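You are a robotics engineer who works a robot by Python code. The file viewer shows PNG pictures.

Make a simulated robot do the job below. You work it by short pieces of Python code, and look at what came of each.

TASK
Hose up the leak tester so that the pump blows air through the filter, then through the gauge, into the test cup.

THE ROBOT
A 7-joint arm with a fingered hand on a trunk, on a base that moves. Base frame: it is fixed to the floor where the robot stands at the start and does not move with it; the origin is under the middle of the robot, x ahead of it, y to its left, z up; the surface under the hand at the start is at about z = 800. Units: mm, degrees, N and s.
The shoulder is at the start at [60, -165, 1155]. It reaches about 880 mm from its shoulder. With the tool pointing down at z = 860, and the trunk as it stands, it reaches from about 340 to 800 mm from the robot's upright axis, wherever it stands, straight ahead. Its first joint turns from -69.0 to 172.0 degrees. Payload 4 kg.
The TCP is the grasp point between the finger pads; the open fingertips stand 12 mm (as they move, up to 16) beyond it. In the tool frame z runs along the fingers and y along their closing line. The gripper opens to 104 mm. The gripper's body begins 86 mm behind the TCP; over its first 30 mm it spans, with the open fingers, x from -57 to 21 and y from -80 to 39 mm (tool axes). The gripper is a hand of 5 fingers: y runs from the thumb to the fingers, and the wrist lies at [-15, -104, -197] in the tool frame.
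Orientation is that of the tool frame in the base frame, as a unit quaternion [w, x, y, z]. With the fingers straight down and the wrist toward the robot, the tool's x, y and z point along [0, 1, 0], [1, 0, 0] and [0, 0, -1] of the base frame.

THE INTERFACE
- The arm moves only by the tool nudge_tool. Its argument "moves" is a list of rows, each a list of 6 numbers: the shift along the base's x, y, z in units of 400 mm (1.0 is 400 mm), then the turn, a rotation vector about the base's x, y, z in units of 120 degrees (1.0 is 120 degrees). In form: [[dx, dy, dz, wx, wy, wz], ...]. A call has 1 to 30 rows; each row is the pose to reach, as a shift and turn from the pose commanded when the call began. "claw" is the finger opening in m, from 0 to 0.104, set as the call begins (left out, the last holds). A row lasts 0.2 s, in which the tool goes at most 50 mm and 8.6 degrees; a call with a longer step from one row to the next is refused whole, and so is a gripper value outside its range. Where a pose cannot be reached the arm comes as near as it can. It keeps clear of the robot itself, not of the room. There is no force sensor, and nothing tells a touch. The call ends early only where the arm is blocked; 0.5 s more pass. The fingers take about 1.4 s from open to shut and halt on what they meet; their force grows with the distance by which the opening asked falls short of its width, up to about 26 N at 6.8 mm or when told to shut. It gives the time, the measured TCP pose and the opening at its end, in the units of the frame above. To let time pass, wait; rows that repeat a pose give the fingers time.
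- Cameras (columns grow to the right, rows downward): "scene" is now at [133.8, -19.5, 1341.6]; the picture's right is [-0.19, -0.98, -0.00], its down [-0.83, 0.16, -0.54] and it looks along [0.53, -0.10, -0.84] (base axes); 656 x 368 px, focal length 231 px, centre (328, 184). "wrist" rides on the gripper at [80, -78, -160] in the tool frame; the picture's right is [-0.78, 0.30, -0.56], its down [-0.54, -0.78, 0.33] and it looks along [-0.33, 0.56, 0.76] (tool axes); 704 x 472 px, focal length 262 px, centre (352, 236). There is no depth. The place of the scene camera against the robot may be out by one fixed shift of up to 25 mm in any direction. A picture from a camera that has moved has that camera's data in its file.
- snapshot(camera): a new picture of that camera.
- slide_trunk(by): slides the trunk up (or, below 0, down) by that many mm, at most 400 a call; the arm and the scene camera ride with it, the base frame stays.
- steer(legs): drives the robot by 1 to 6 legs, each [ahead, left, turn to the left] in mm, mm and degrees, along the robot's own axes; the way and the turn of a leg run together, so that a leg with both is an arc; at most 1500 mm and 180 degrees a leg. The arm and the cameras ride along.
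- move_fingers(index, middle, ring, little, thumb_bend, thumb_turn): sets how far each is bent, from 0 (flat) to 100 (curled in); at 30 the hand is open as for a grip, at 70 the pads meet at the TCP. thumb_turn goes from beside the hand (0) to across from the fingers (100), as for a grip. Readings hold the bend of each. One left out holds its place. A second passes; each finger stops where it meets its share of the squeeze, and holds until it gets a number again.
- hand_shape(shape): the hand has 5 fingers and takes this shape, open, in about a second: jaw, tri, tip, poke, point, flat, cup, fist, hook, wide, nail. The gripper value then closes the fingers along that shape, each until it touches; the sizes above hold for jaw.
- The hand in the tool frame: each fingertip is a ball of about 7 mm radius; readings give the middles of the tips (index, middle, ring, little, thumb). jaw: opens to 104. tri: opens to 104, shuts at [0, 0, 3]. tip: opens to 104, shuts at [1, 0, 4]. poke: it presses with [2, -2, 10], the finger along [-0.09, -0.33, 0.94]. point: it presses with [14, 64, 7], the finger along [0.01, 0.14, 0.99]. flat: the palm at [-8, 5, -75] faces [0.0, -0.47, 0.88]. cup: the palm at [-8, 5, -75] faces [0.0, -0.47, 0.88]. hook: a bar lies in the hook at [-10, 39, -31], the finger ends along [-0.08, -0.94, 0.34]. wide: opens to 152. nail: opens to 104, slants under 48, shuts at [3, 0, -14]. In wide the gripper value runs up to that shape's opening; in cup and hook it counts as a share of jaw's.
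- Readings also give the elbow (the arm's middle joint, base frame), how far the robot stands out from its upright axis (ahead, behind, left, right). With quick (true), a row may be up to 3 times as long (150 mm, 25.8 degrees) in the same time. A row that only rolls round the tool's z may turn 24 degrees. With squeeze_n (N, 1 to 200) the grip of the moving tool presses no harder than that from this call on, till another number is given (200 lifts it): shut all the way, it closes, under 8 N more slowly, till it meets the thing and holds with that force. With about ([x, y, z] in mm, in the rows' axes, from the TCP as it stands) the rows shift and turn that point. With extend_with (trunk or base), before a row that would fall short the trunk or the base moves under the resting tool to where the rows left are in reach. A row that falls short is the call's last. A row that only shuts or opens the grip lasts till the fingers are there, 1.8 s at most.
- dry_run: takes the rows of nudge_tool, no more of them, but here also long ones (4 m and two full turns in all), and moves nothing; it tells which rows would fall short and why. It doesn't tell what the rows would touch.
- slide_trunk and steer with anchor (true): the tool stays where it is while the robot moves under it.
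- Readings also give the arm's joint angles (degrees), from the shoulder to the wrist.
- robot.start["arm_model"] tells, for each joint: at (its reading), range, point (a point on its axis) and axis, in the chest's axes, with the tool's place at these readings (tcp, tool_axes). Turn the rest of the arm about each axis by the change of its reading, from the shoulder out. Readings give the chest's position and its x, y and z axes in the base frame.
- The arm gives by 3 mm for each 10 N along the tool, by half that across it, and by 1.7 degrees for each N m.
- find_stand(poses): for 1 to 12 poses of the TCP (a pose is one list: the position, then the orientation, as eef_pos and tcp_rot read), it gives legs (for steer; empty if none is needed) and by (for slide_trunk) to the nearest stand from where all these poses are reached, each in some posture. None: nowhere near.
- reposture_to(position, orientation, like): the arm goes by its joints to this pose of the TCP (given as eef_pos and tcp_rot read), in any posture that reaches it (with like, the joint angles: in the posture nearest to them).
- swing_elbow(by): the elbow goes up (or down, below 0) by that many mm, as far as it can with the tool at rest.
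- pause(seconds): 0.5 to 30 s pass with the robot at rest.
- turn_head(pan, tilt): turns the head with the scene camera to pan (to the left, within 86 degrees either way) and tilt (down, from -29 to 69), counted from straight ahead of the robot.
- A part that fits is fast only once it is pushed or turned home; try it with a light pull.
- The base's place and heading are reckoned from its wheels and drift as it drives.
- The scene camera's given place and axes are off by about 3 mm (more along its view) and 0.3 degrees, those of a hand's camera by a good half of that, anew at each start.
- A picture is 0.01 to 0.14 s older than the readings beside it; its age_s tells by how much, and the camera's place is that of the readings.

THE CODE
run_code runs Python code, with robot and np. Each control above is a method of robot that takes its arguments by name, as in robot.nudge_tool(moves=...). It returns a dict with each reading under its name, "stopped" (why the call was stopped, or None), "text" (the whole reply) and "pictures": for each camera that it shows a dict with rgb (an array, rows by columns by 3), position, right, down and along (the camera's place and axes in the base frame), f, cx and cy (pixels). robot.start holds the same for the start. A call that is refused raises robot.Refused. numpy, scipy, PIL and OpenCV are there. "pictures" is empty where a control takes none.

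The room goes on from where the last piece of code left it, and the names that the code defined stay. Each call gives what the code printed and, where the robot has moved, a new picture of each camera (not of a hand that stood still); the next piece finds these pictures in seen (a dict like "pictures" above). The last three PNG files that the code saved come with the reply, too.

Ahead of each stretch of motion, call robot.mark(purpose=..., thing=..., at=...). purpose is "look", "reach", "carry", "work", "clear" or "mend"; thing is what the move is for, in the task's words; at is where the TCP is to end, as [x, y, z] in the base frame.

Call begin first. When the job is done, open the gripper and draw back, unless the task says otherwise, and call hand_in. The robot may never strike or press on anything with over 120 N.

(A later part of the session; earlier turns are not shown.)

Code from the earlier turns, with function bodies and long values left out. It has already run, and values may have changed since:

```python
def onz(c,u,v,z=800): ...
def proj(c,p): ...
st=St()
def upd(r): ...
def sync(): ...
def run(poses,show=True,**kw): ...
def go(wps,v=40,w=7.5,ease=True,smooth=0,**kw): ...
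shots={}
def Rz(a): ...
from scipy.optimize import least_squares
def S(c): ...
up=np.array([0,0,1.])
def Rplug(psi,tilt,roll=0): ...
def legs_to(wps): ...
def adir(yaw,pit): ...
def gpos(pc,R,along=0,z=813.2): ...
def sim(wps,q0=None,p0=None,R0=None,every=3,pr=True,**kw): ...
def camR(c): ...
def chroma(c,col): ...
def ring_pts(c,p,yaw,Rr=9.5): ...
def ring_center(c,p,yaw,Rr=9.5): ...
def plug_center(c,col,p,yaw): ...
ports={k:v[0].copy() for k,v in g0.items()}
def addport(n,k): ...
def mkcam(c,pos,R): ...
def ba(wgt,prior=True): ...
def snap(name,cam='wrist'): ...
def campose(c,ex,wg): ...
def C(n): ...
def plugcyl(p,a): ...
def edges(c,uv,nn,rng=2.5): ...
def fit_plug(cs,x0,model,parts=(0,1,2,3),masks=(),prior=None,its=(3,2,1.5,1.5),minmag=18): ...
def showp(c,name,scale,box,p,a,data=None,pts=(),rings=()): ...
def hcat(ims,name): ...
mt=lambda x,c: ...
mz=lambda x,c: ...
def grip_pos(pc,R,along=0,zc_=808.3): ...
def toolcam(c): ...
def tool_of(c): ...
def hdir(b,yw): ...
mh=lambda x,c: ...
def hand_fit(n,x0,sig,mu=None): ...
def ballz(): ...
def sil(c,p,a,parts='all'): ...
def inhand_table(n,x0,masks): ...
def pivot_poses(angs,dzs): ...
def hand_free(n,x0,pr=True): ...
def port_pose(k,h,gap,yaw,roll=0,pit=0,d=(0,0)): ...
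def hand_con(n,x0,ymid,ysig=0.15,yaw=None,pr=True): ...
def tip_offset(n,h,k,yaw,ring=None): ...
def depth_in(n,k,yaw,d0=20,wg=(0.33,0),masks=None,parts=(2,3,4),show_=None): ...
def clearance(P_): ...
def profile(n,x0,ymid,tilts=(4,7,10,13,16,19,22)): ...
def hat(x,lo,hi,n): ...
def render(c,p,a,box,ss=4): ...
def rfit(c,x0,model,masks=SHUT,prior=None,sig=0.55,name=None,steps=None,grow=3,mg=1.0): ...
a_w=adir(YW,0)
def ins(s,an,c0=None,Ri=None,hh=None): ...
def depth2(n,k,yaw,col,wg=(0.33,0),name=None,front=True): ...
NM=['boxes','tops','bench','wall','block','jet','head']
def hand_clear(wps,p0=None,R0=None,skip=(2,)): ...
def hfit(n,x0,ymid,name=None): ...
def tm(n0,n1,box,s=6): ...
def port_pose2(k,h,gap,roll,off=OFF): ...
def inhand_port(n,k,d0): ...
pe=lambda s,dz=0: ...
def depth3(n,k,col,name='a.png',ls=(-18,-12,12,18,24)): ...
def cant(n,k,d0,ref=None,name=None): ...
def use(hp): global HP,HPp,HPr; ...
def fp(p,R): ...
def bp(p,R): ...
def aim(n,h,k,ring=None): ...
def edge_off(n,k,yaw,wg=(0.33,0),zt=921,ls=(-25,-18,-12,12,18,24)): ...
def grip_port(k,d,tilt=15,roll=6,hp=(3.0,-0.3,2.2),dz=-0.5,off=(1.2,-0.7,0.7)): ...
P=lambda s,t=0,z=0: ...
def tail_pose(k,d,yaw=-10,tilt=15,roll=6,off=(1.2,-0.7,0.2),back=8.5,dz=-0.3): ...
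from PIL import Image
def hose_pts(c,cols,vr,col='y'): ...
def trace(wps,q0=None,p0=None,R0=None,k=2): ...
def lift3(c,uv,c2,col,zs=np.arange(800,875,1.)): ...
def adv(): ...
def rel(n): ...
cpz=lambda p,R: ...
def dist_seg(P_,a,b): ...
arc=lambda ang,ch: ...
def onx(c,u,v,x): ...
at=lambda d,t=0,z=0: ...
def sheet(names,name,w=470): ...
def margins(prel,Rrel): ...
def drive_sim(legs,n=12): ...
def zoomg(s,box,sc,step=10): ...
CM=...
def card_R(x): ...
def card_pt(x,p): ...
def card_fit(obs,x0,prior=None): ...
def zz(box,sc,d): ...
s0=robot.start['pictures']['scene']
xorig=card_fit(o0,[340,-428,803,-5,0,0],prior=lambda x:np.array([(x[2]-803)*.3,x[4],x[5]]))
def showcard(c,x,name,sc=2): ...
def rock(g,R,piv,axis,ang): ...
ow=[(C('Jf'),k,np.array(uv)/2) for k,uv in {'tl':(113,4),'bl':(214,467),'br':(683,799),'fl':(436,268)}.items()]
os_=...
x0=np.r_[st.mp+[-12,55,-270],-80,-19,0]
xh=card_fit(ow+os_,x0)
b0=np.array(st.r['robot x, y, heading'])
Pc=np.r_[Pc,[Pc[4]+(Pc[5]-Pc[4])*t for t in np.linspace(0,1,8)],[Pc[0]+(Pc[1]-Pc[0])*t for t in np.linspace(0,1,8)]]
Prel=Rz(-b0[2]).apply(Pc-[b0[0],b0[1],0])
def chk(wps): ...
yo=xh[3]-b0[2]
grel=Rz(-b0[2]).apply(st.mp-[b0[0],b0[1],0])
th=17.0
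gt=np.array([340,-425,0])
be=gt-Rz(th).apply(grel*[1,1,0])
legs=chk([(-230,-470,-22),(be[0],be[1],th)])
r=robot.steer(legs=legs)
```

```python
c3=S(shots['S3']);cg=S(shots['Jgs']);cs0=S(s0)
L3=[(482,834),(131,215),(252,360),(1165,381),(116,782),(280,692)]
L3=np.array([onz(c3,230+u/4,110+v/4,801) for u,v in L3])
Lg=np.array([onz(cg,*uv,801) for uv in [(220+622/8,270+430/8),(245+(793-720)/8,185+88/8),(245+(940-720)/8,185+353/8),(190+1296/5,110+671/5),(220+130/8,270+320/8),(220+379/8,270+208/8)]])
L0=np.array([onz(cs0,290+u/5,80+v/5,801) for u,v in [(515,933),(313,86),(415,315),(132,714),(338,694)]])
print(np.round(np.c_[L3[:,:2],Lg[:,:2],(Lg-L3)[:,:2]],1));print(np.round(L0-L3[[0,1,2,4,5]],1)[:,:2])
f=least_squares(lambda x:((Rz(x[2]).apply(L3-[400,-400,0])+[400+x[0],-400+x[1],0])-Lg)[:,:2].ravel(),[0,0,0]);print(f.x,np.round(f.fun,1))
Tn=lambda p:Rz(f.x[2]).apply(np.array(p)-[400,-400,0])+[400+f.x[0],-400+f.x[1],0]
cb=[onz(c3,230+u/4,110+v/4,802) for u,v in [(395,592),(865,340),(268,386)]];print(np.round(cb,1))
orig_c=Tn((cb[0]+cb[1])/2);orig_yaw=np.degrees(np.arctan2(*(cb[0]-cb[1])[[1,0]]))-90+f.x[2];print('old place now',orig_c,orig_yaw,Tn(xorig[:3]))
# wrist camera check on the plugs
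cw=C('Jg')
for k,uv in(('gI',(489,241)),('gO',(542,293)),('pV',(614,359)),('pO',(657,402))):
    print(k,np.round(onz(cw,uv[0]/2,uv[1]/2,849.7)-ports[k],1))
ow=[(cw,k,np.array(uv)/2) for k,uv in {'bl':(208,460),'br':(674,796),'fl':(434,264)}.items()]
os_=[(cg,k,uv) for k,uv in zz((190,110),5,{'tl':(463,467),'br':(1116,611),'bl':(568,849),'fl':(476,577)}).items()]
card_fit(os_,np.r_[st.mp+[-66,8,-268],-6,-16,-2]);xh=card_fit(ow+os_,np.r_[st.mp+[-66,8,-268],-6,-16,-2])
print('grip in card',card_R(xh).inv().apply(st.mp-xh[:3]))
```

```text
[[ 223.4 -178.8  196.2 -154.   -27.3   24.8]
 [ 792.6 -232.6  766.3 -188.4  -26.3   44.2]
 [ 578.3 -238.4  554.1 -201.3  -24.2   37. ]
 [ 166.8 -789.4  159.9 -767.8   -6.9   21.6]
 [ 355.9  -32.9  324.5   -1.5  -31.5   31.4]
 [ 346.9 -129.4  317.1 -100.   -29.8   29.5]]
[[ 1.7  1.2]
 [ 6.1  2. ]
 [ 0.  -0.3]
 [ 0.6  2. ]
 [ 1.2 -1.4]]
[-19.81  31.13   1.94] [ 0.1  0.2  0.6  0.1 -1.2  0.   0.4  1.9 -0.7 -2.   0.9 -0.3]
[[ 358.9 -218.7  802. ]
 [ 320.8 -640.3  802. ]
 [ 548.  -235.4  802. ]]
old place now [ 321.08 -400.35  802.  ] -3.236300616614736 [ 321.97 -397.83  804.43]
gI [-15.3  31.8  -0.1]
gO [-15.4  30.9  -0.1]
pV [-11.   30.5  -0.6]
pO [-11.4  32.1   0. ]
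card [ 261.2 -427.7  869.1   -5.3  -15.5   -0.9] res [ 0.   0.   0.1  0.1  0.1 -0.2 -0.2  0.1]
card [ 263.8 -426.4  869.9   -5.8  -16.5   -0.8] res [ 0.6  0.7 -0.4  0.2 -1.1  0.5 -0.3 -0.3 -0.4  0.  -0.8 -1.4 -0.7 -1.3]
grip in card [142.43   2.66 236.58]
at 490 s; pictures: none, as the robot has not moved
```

```python
orig_c=np.array([323,-400,803.]);orig_yaw=-3.4
an=adir(orig_yaw,0);ln=np.cross(up,an)
tgt=orig_c-an*27
xh=np.array([262.8,-427,869.6,-5.6,-16.2,-0.8])
def hand_for(xt,xh,p,R):
    Q=card_R(xt)*card_R(xh).inv();return np.array(xt[:3])+Q.apply(p-xh[:3]),Q*R
p0,R0=st.p.copy(),st.R
w=[hand_for(np.r_[tgt[:2]+[-6,-4],862,orig_yaw,-16.2,-0.4],xh,p0,R0),hand_for(np.r_[tgt[:2],845,orig_yaw,-16.2,0],xh,p0,R0),hand_for(np.r_[tgt[:2],819,orig_yaw,-16.2,0],xh,p0,R0)]
q,p,R=sim(w);sim([hand_for(np.r_[tgt[:2],810,orig_yaw,-1,0],xh,p0,R0)],q,p,R)
robot.mark(purpose='carry',thing='DOSING HEAD card, back to its place on the bench',at=list(np.round(hand_for(np.r_[tgt[:2],810,orig_yaw,-2,0],xh,p0,R0)[0])))
go(w,v=16,w=3,smooth=0.7)
snap('Jh');snap('Jhs','scene')
xe=np.r_[tgt[:2],819,orig_yaw,-16.2,0]
showcard(C('Jh'),xe,'z2.png');showcard(S(shots['Jhs']),xe,None,5).crop((1100,650,2250,1500)).save('z1.png')
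```

```text
4 rows; end [-21  70  16 111  60 -68  25] min margin 28 joint 4 row 1 arm clear 372 body 221 [2, 1] min|J6| 68 maxJ2 70
4 rows; end [ 26  60 -20  80  63 -83  11] min margin 32 joint 6 row 4 arm clear 278 body 137 [2, 1] min|J6| 67 maxJ2 73
t 492.1 pos [ 364.5 -401.  1086.3] err [-2.09 -1.71 -0.27] rot err [-0.07  0.13 -0.21] gap 0.0 stopped None q [-21.9, 69.2, 18.6, 112.1, 58.7, -69.5, 25.2] elbow [11.7, -559.3, 1294.3]
at 492 s; pictures: scene, wrist, z2.png, z1.png
```

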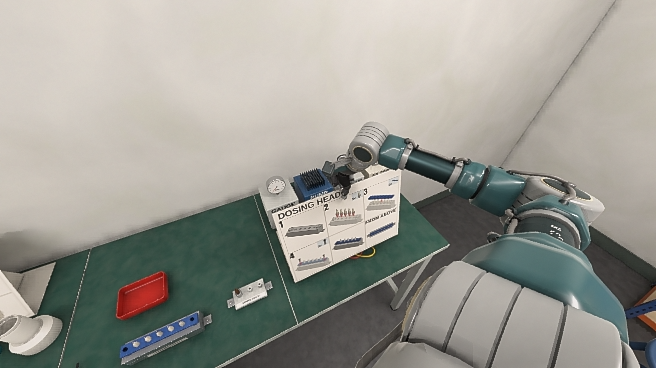

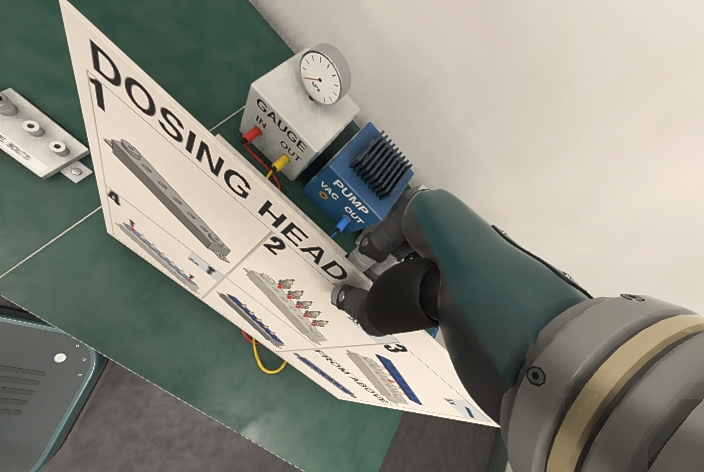

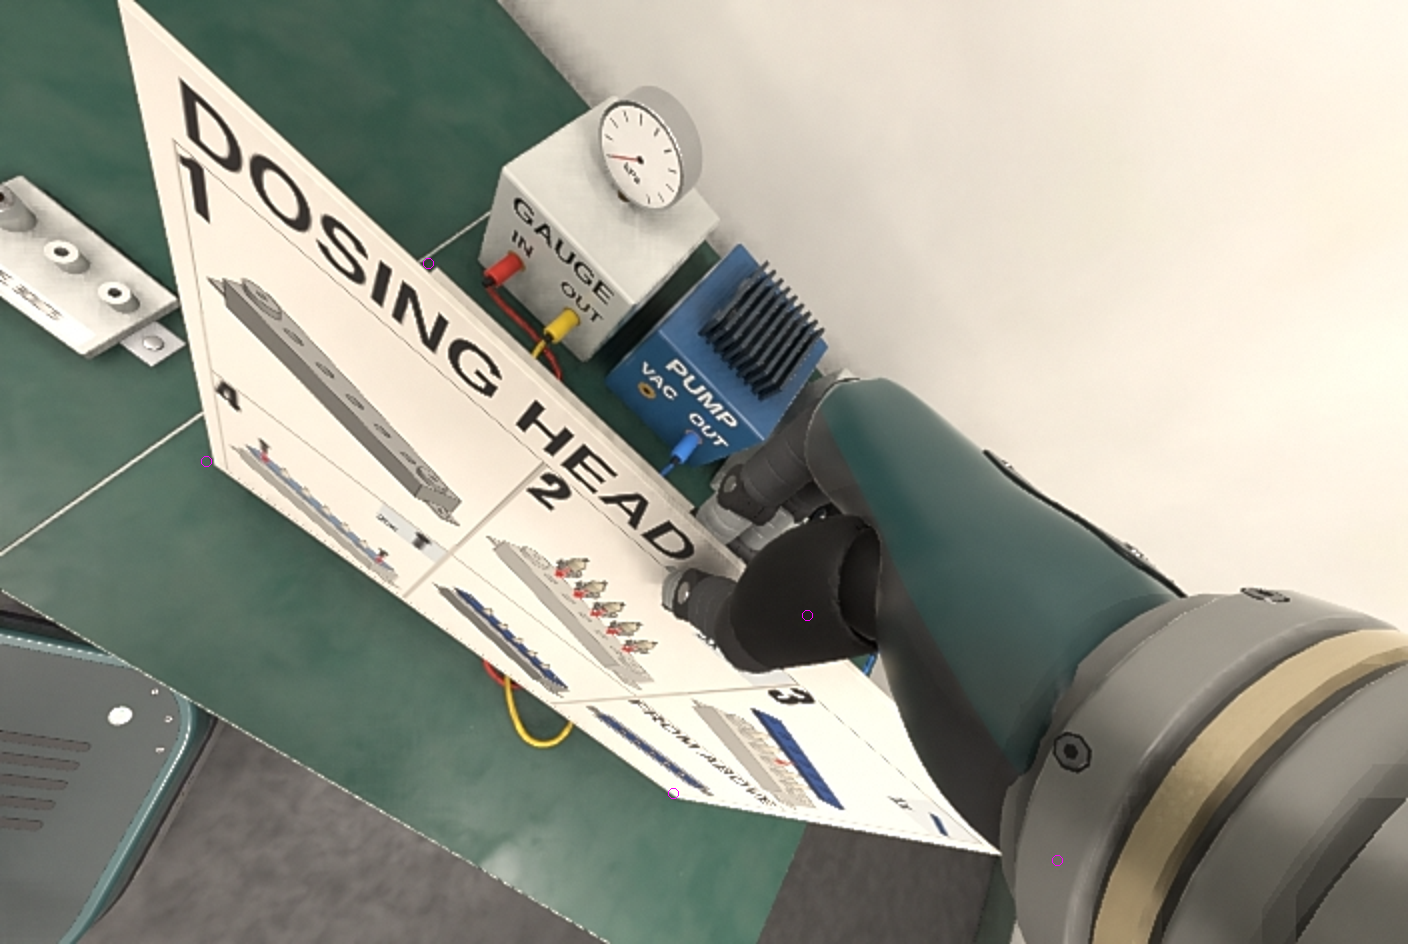

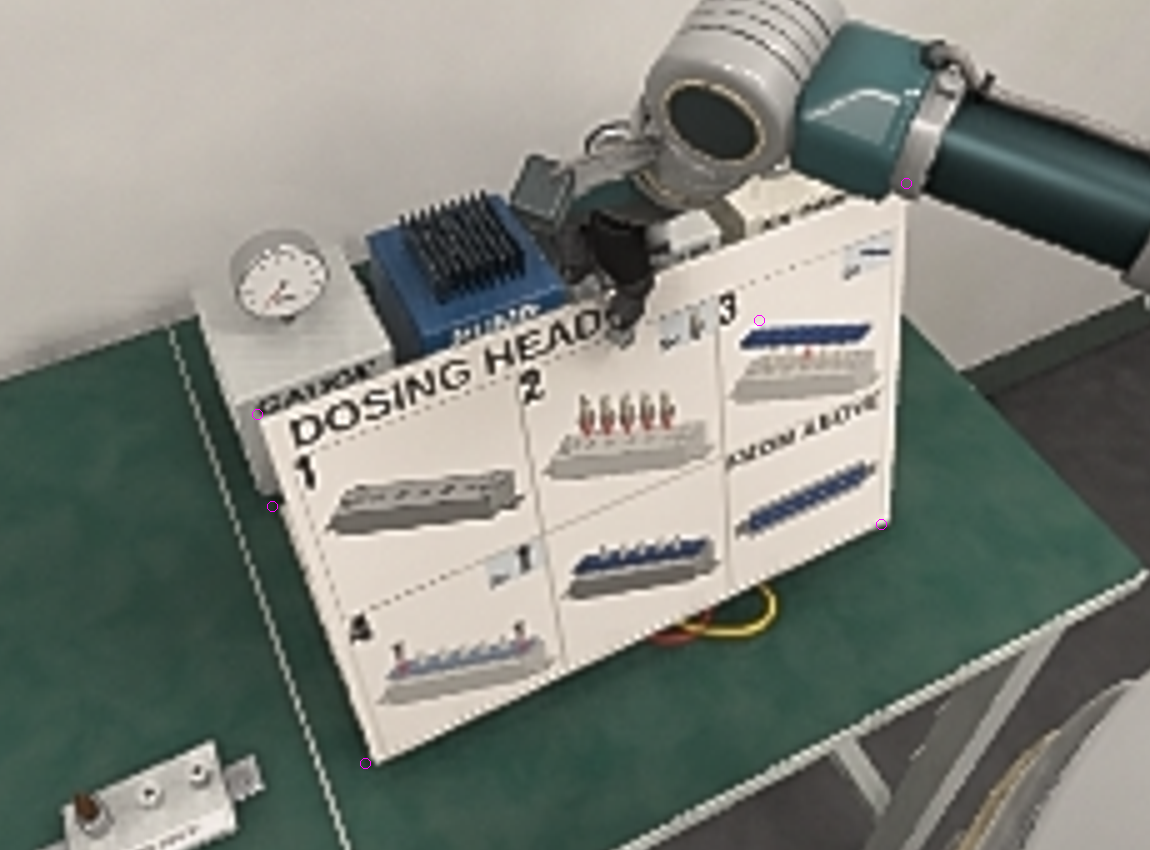

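```python
t2=tgt[:2]+ln[:2]*3+an[:2]*2
X=lambda z,pit:hand_for(np.r_[t2,z,orig_yaw,pit,0],xh,p0,R0)
go([X(812,-16),X(811,-13),X(810.5,-10),X(810,-7)],v=12,w=2.5,smooth=0.5)
snap('Ji');snap('Jis','scene');print(st.r['fingertips'])
xe=np.r_[t2,810,orig_yaw,-7,0]
showcard(C('Ji'),xe,'z2.png');showcard(S(shots['Jis']),xe,None,5).crop((1100,650,2250,1500)).save('z1.png')
```

```text
t 493.7 pos [ 409.1 -399.6 1063.8] err [-1.46 -0.71  0.94] rot err [ 0.08  0.08 -0.11] gap 0.0 stopped None q [11.7, 68.0, -11.9, 94.8, 64.1, -75.7, 18.7] elbow [76.7, -532.9, 1282.9]
[[5.7, 3.7, 3.9], [-11.0, 2.3, 4.0], [-26.8, 0.5, 0.3], [-43.3, 2.2, -11.8], [1.2, -8.5, 2.6]]
at 494 s; pictures: scene, wrist, z2.png, z1.png
```

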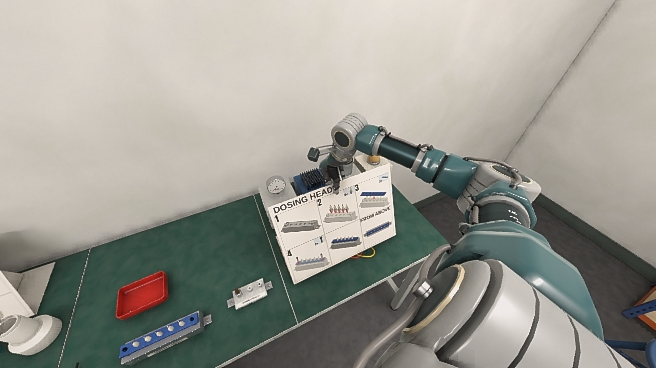

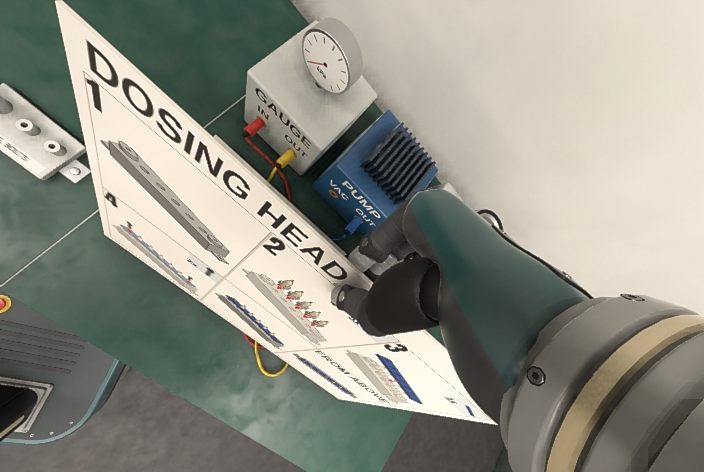

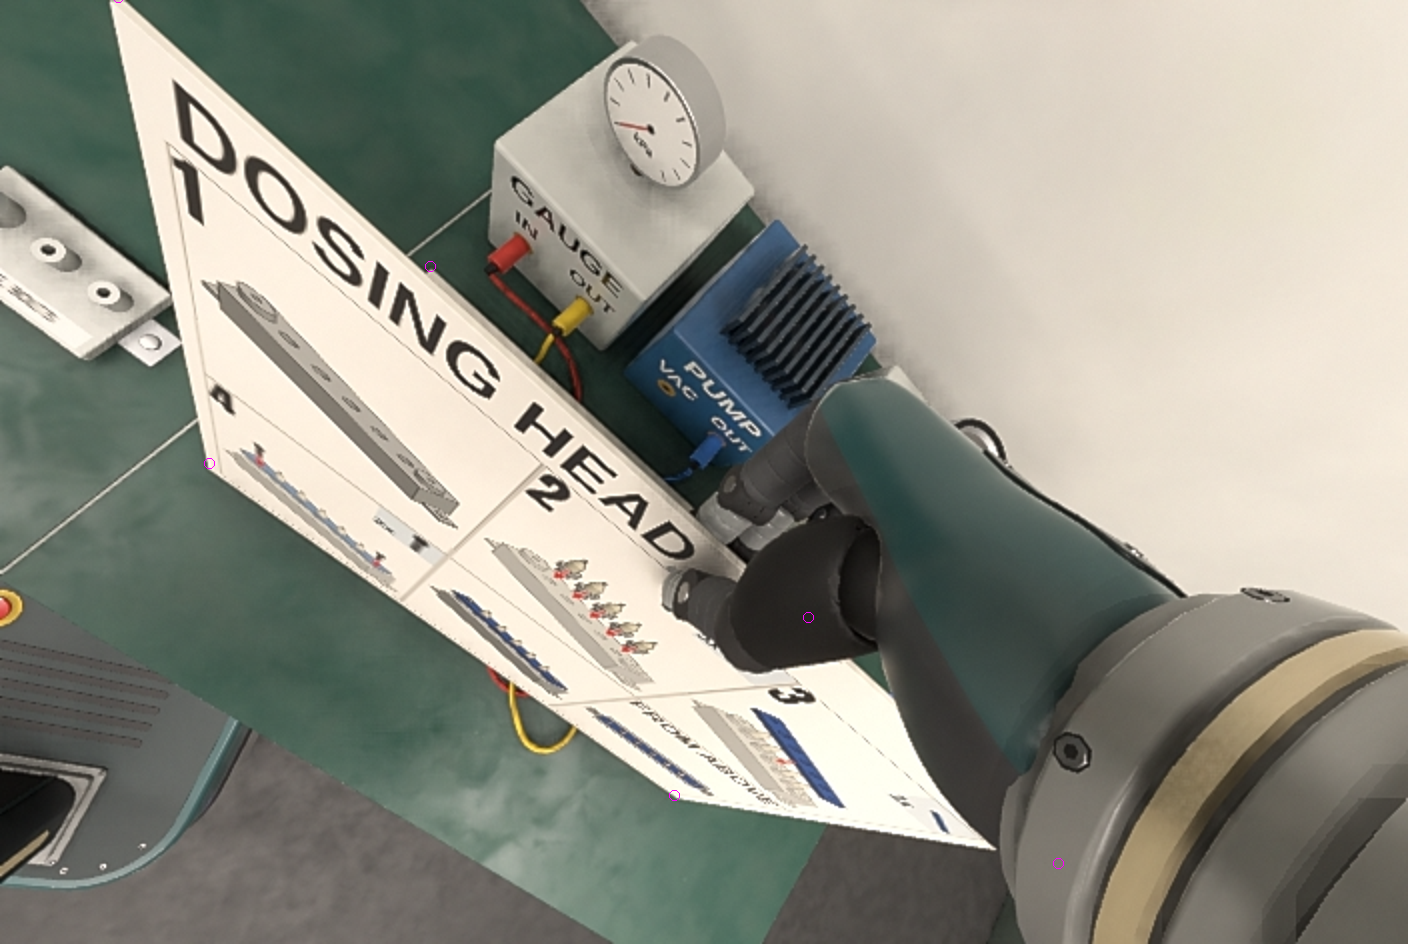

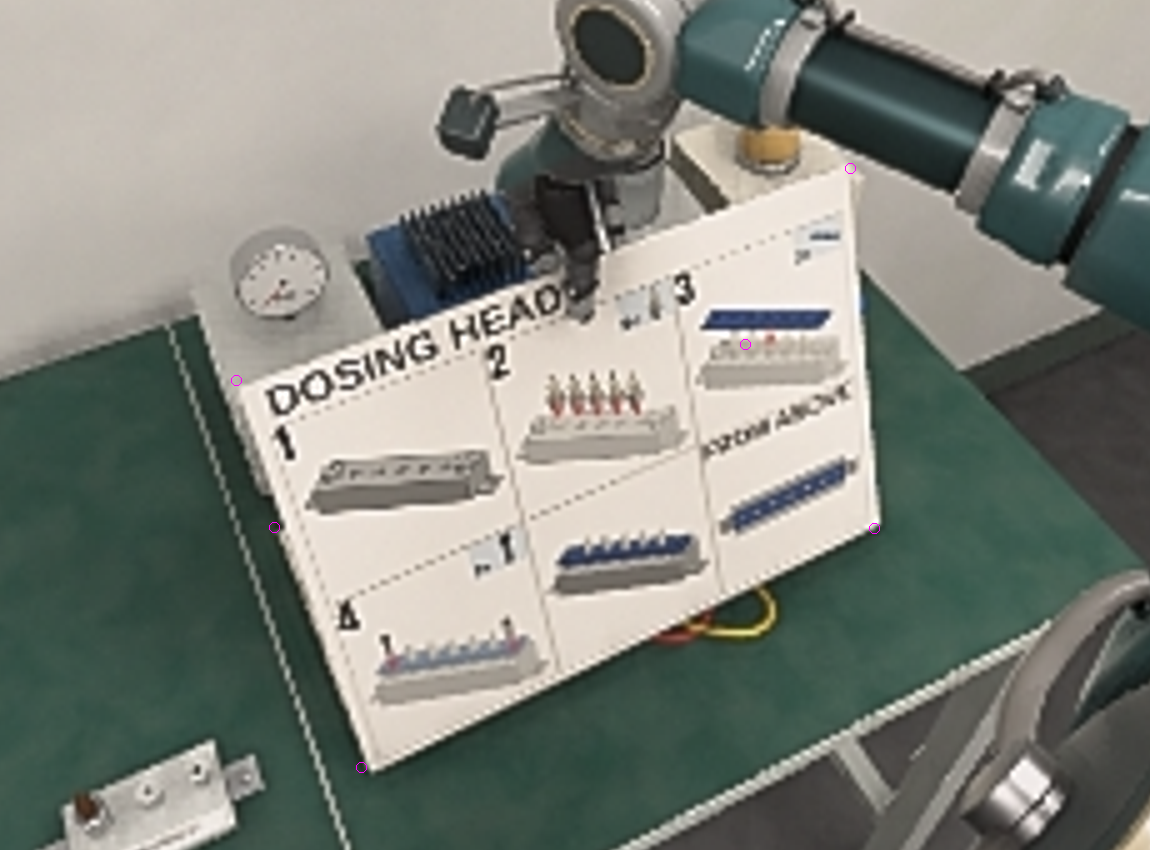

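```python
go([X(809.5,-4.5),X(809,-2)],v=9,w=2,smooth=0.5)
snap('Jj');snap('Jjs','scene');print(st.r['fingertips'])
xe=np.r_[t2,809,orig_yaw,-2,0]
showcard(C('Jj'),xe,'z2.png');showcard(S(shots['Jjs']),xe,None,5).crop((1100,650,2250,1500)).save('z1.png')
```

```text
t 494.9 pos [ 431.6 -400.9 1053. ] err [-0.54 -0.72  1.9 ] rot err [ 0.16 -0.25 -0.1 ] gap 0.0 stopped None q [23.0, 61.9, -17.7, 84.4, 62.6, -82.0, 12.8] elbow [108.0, -508.1, 1257.9]
[[5.5, 3.6, 4.1], [-11.5, 1.8, 4.1], [-28.4, -0.6, -0.1], [-43.3, 2.2, -11.8], [0.7, -8.5, 3.2]]
at 495 s; pictures: scene, wrist, z2.png, z1.png
```

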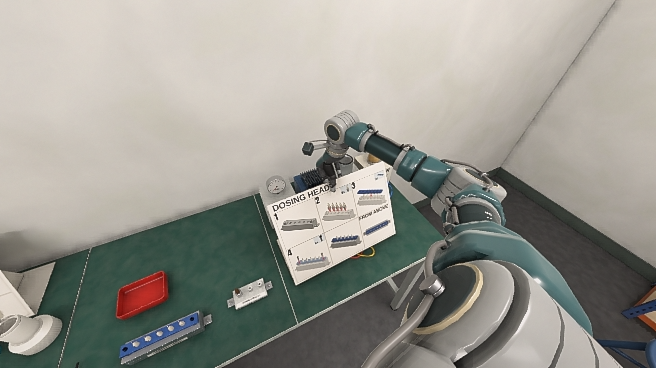

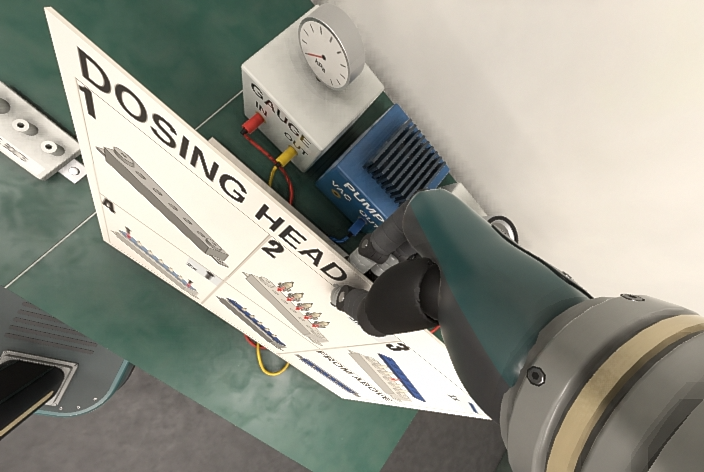

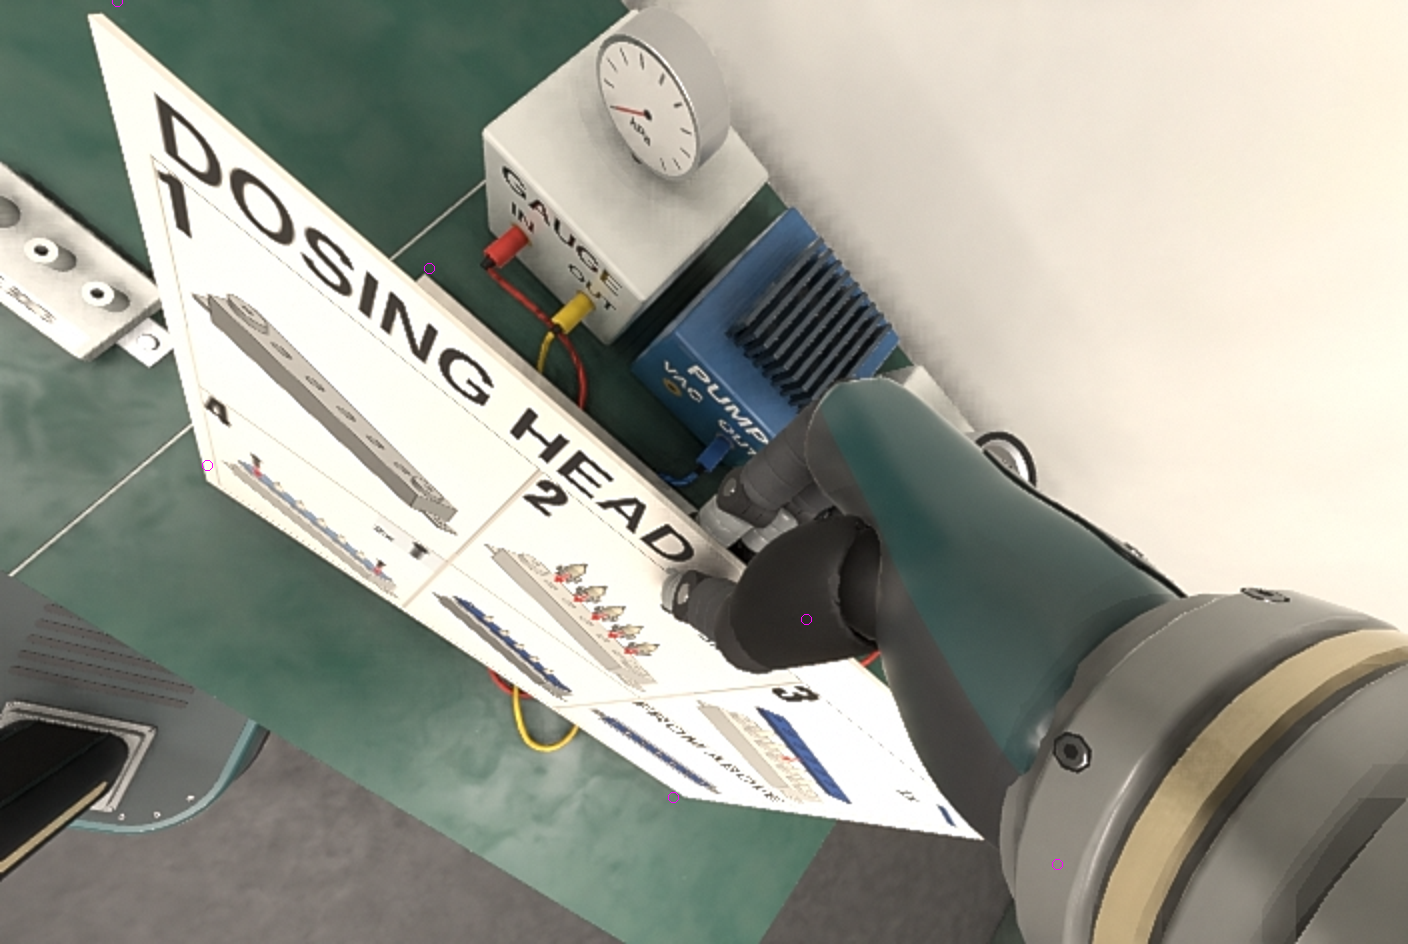

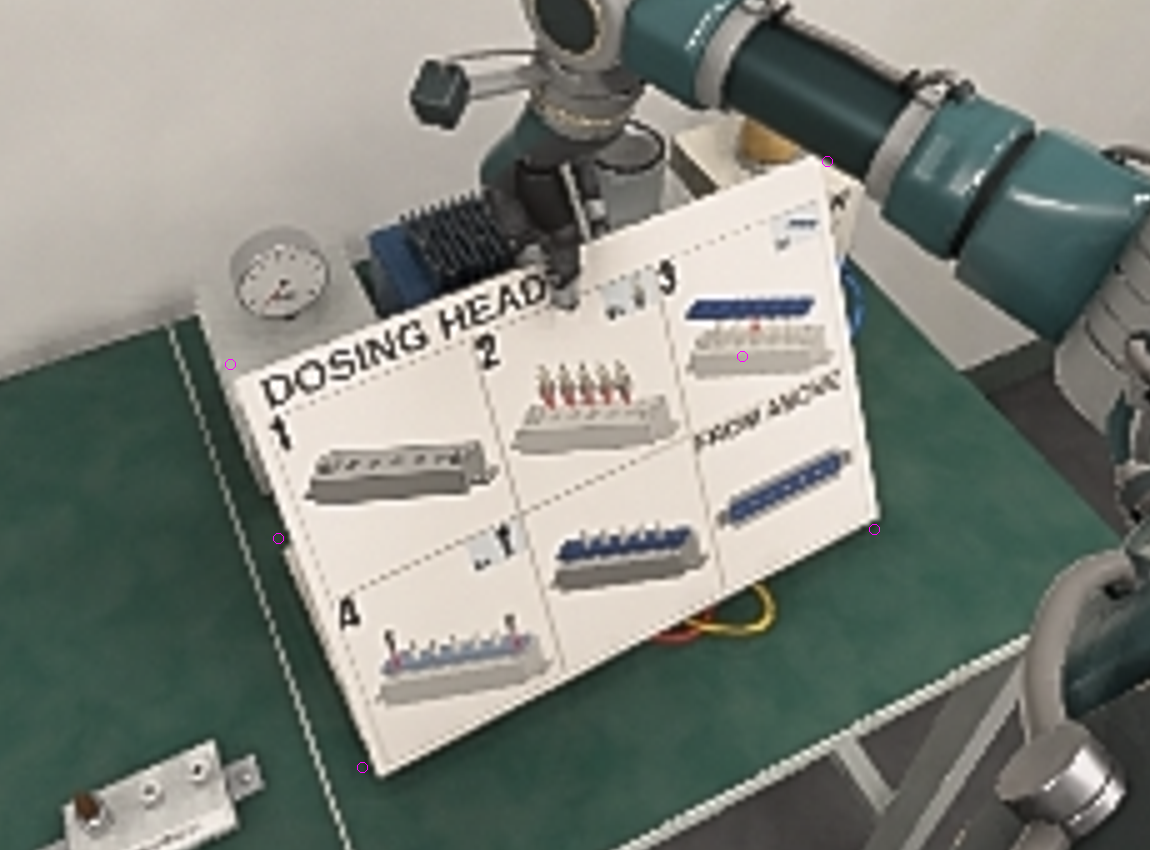

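```python
robot.mark(purpose='clear',thing='DOSING HEAD card',at=list(np.round(st.p+[45,0,130])))
run([(st.p,st.R)]*3,claw=0.07)
upc=card_R(xe).apply([.5,0,.866])
w=[(st.p+upc*55,st.R),(st.p+upc*75+[0,0,45],st.R)]
sim(w)
go(w,v=28,smooth=0.7)
snap('Jk');snap('Jks','scene')
showcard(C('Jk'),xe,'z2.png');zoomg(shots['Jks'],(220,140,420,320),6).save('z1.png')
```

```text
t 497.0 pos [ 431.4 -400.  1051.7] err [-0.74  0.18  0.6 ] rot err [ 0.16 -0.25 -0.1 ] gap 71.0 stopped None q [22.8, 61.9, -17.7, 84.5, 62.6, -82.0, 12.8] elbow [107.5, -510.0, 1259.0]
4 rows; end [ 42  60 -20  78  62 -97   9] min margin 18 joint 6 row 4 arm clear 266 body 146 [2, 1] min|J6| 85 maxJ2 61
t 498.6 pos [ 465.6 -402.3 1163.2] err [-1.69 -0.04  0.88] rot err [ 0.16 -0.25 -0.1 ] gap 71.1 stopped None q [42.1, 60.4, -19.8, 79.5, 62.2, -97.1, 9.8] elbow [152.5, -491.5, 1290.6]
at 499 s; pictures: scene, wrist, z2.png, z1.png
```

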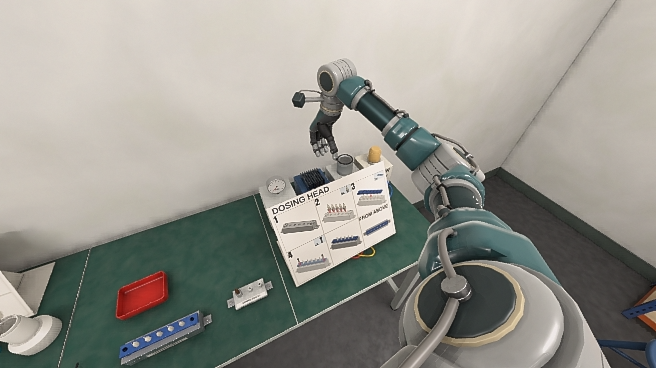

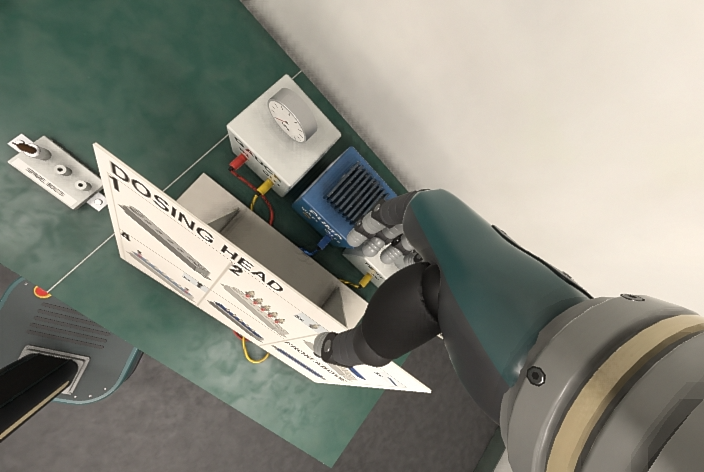

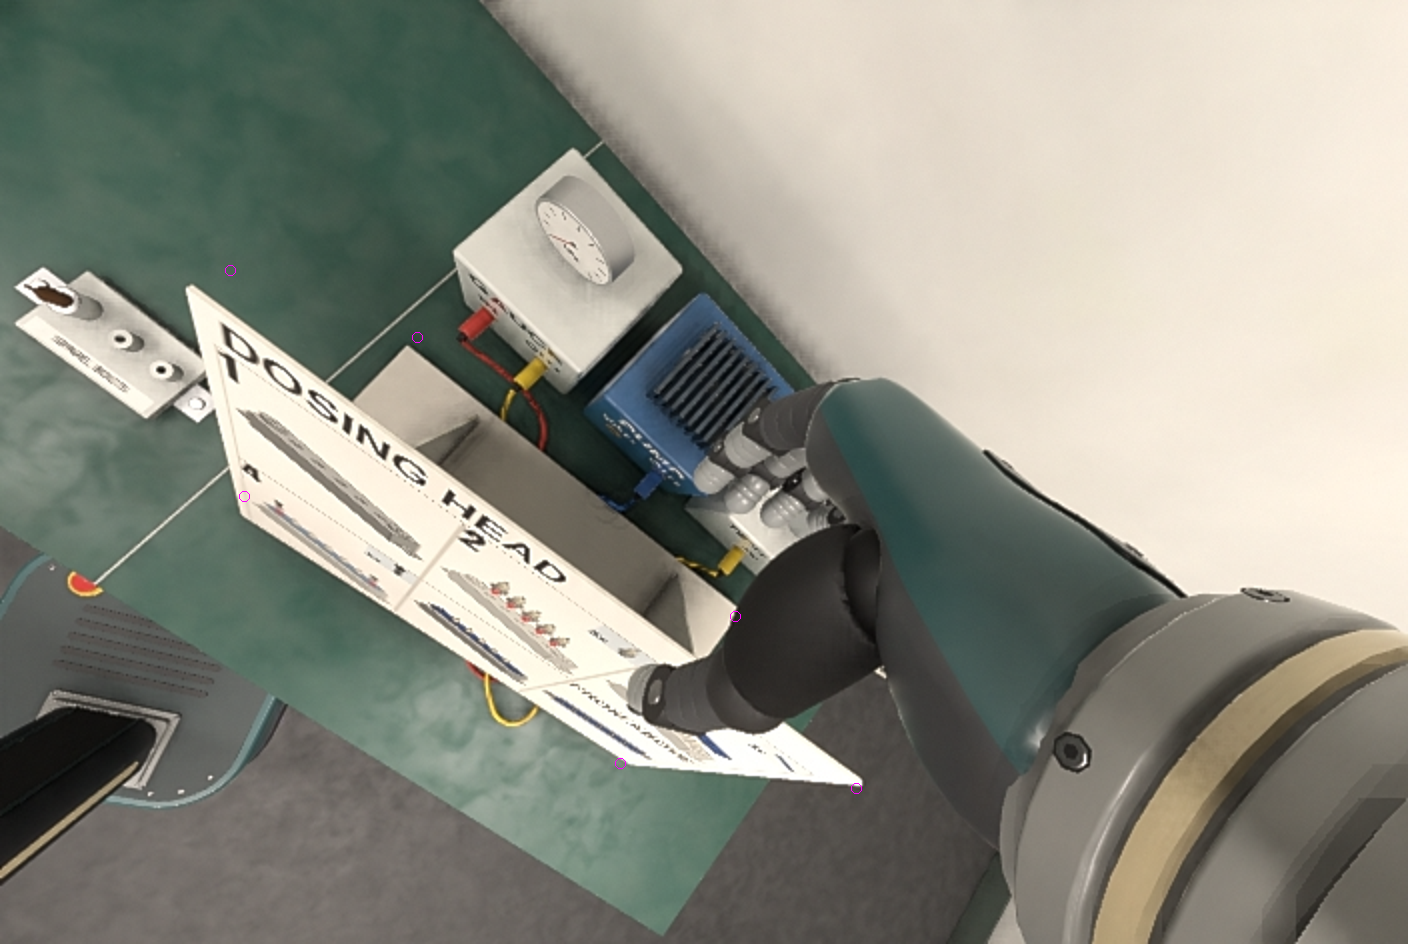

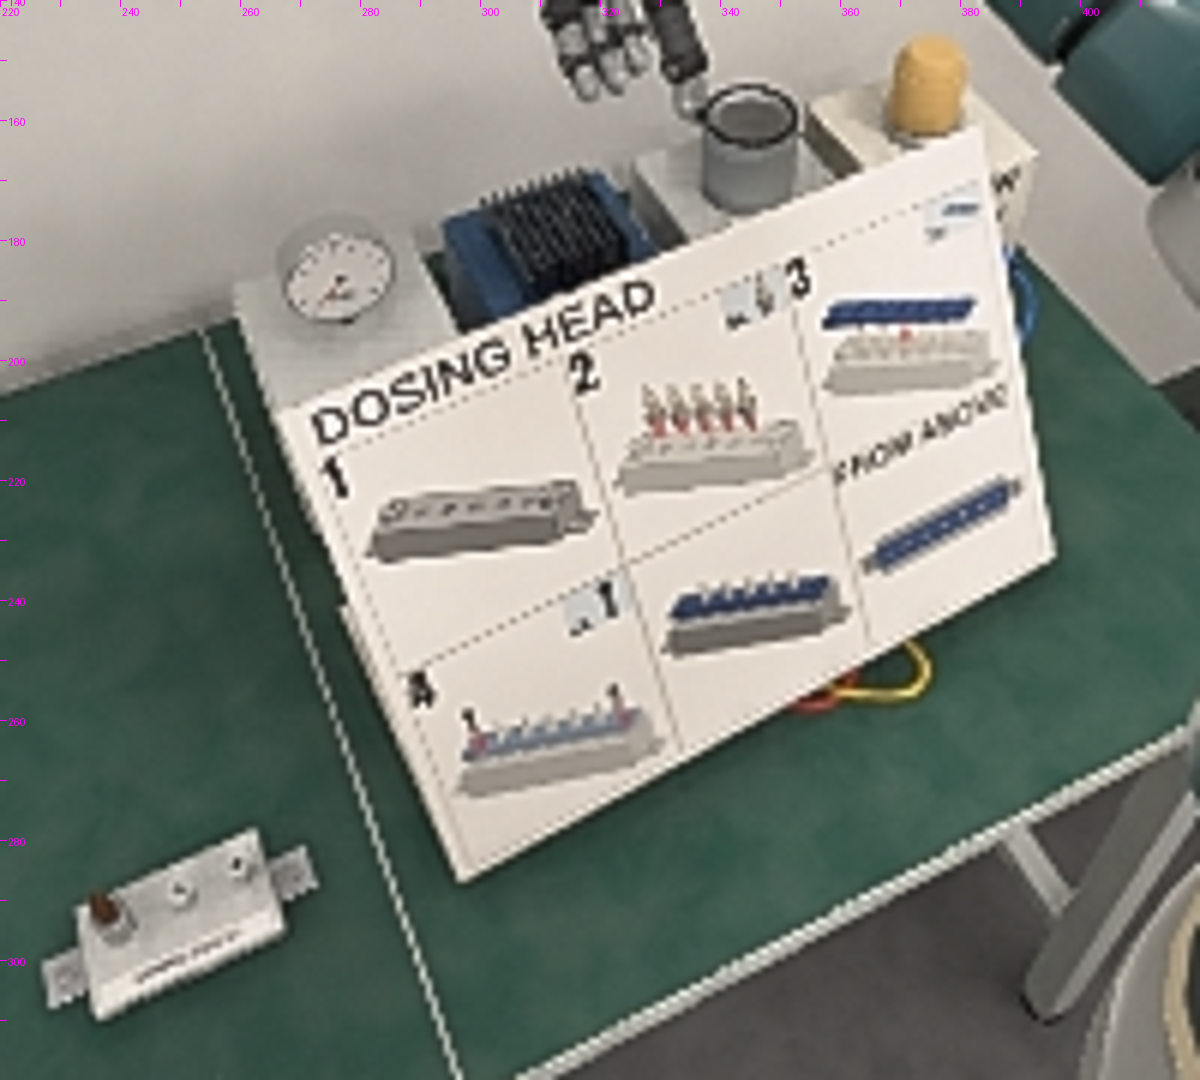

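```python
cw=C('Jk');cg=S(shots['Jks'])
ow=[(cw,k,np.array(uv)/2) for k,uv in {'tl':(186,287),'bl':(240,514),'br':(630,765),'tr':(862,786),'fl':(407,346),'fr':(737,608)}.items()]
os_=[(cg,k,uv) for k,uv in zz((220,140),6,{'tl':(271,413),'tr':(981,125),'br':(1057,554),'bl':(461,884),'fl':(340,607)}).items()]
xw=card_fit(ow,xe);xs=card_fit(os_,xe);xf=card_fit(ow+os_,xe)
xo=np.r_[orig_c,orig_yaw,0,0]
pts={'front-bottom':[0,0,0],'foot centre':[95,0,0],'board centre':[75,0,130],'mass centre':[85,0,80],'top':[150,0,260],**CM}
for nm,x_ in(('wrist',xw),('scene',xs),('both',xf)):
    print(nm,{k:round(np.linalg.norm(card_pt(x_,v)-card_pt(xo,v))) for k,v in pts.items()},np.round(card_pt(x_,[85,0,80])-card_pt(xo,[85,0,80])))
hcat([zoomg(shots['Jk'],(215,145,285,215),9),zoomg(shots['Jk'],(300,225,385,300),9)],'z1.png')
```

```text
card [ 294.9 -401.5  810.8   -0.7   -2.6   -1.2] res [ 0.2  0.1  0.1 -0.3 -0.  -0.8 -0.2 -0.4 -1.3 -0.3  1.4  2.1]
card [ 293.9 -403.4  810.3   -0.5   -2.4   -2. ] res [ 0.3  0.2 -0.  -0.5 -0.1  0.4 -0.2 -0.3  0.   0.2]
card [ 294.6 -401.9  810.3   -0.6   -2.5   -1.5] res [-0.1  0.   0.5  0.   0.1 -0.5 -0.5 -0.7 -1.3  0.2  1.5  2.3  0.4 -0.5  0.2 -0.3 -0.5  0.7 -0.8 -0.5 -0.5 -0.2]
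wrist {'front-bottom': 29, 'foot centre': 31, 'board centre': 36, 'mass centre': 34, 'top': 44, 'bl': 38, 'br': 22, 'tl': 52, 'tr': 37, 'fl': 40, 'fr': 28} [-32.   4.  12.]
scene {'front-bottom': 30, 'foot centre': 31, 'board centre': 36, 'mass centre': 34, 'top': 44, 'bl': 39, 'br': 24, 'tl': 52, 'tr': 38, 'fl': 40, 'fr': 30} [-32.   4.  11.]
both {'front-bottom': 29, 'foot centre': 31, 'board centre': 36, 'mass centre': 34, 'top': 44, 'bl': 39, 'br': 23, 'tl': 52, 'tr': 37, 'fl': 40, 'fr': 29} [-32.   4.  11.]
at 499 s; pictures: z1.png
```

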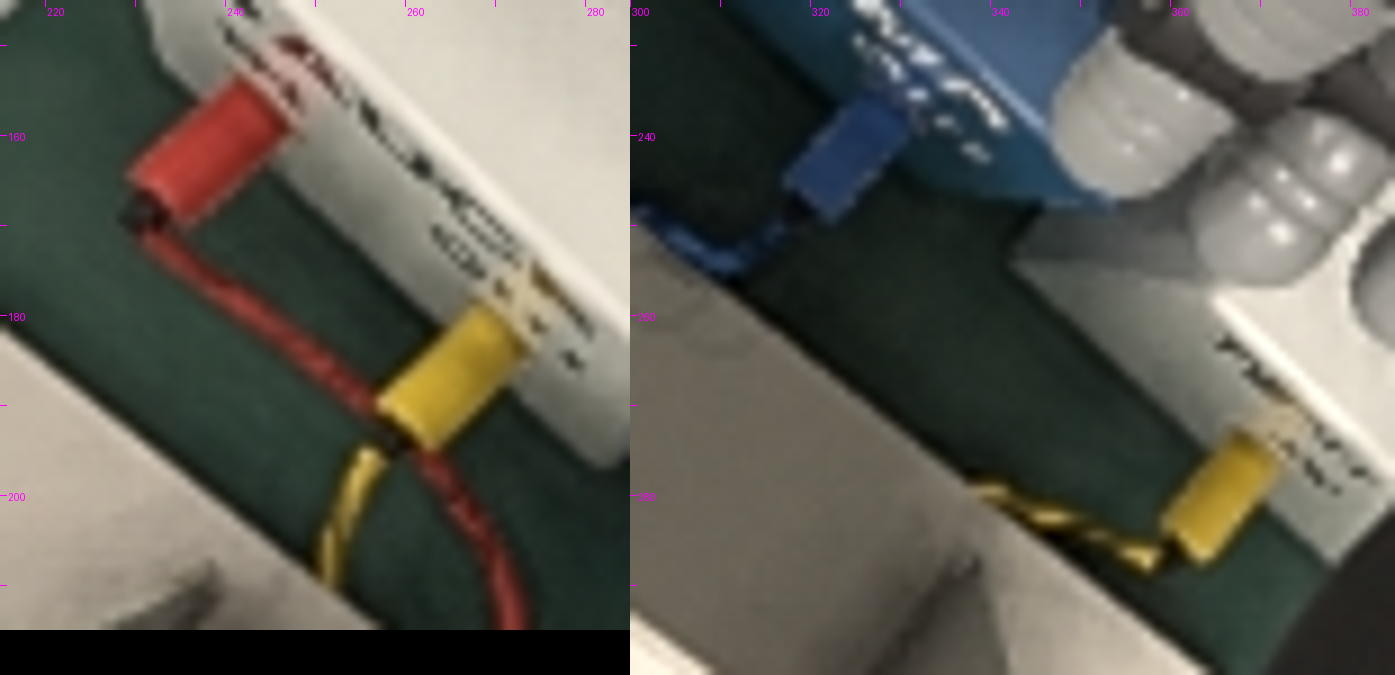

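```python
pn={k:np.r_[(Rz(1.4).apply(v-[560,-370,0])+[560-13,-370+31,0])[:2],849.7] for k,v in ports.items()}
tc=toolcam(shots['Jk'])
def view(p,R):
    o=[]
    for k in('cI','fO','fI'):
        q=pn[k]-a_w*12;uv=proj(tc,R.inv().apply(q-p));cp=p+R.apply(tc['position']);hit=cp+(q-cp)*(cp[2]-1075)/(cp[2]-850)
        o.append((k,np.round(uv).astype(int).tolist(),np.round(hit[:2]).astype(int).tolist()))
    return o
for P_,R_ in (([400,-640,1165],st.R),([380,-690,1160],Rz(-20)*st.R),([380,-660,1170],Rplug(55,8,18)),([370,-670,1170],Rplug(45,14,10))):
    print(P_,view(np.array(P_,float),R_));sim([(P_,R_)])
```

```text
[400, -640, 1165] [('cI', [296, 176], [461, -561]), ('fO', [340, 220], [457, -625]), ('fI', [360, 240], [454, -658])]
8 rows; end [ 27  77  -9  54  76 -88 -23] min margin 19 joint 6 row 1 arm clear 270 body 194 [2, 1] min|J6| 88 maxJ2 77
[380, -690, 1160] [('cI', [243, 154], [463, -584]), ('fO', [306, 184], [459, -648]), ('fI', [334, 198], [457, -680])]
9 rows; end [ 20  80  -4  48  76 -84 -11] min margin 19 joint 6 row 1 arm clear 271 body 192 [2, 1] min|J6| 84 maxJ2 80
[380, -660, 1170] [('cI', [227, 210], [466, -576]), ('fO', [293, 210], [461, -642]), ('fI', [323, 210], [459, -675])]
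8 rows; end [-16  72  41  70  65 -85  22] min margin 20 joint 6 row 1 arm clear 275 body 199 [2, 1] min|J6| 81 maxJ2 79
[370, -670, 1170] [('cI', [210, 253], [452, -580]), ('fO', [276, 238], [448, -646]), ('fI', [306, 231], [445, -679])]
9 rows; end [-21  62  54  80  55 -82  32] min margin 20 joint 6 row 1 arm clear 277 body 200 [2, 1] min|J6| 78 maxJ2 79
at 499 s; pictures: none, as the robot has not moved
```

```python
robot.mark(purpose='clear',thing='leak tester',at=[380,-660,1175])
go([([380,-660,1175],Rplug(55,8,18))],claw=0.104)
snap('Jl');snap('Jls','scene');c=C('Jl')
ims=[]
for k in('pO','cI','fO','fI'):
    u,v=proj(c,pn[k]-a_w*12).astype(int);ims.append(showp(c,None,7,(u-25,v-25,u+25,v+25),None,None))
hcat(ims,'z1.png')
zoomg(shots['Jls'],(220,140,420,320),6).save('z2.png')
Image.fromarray(c['rgb']).resize((1408,944),Image.BICUBIC).save('z3.png')
```

```text
t 500.6 pos [ 378.5 -661.3 1175.7] err [-1.5 -1.3  0.7] rot err [ 0.   -0.34 -0.24] gap 102.1 stopped None q [-12.8, 70.0, 41.7, 71.3, 61.3, -87.6, 21.8] elbow [30.0, -559.6, 1301.9]
at 501 s; pictures: scene, wrist, z1.png, z2.png, z3.png
```

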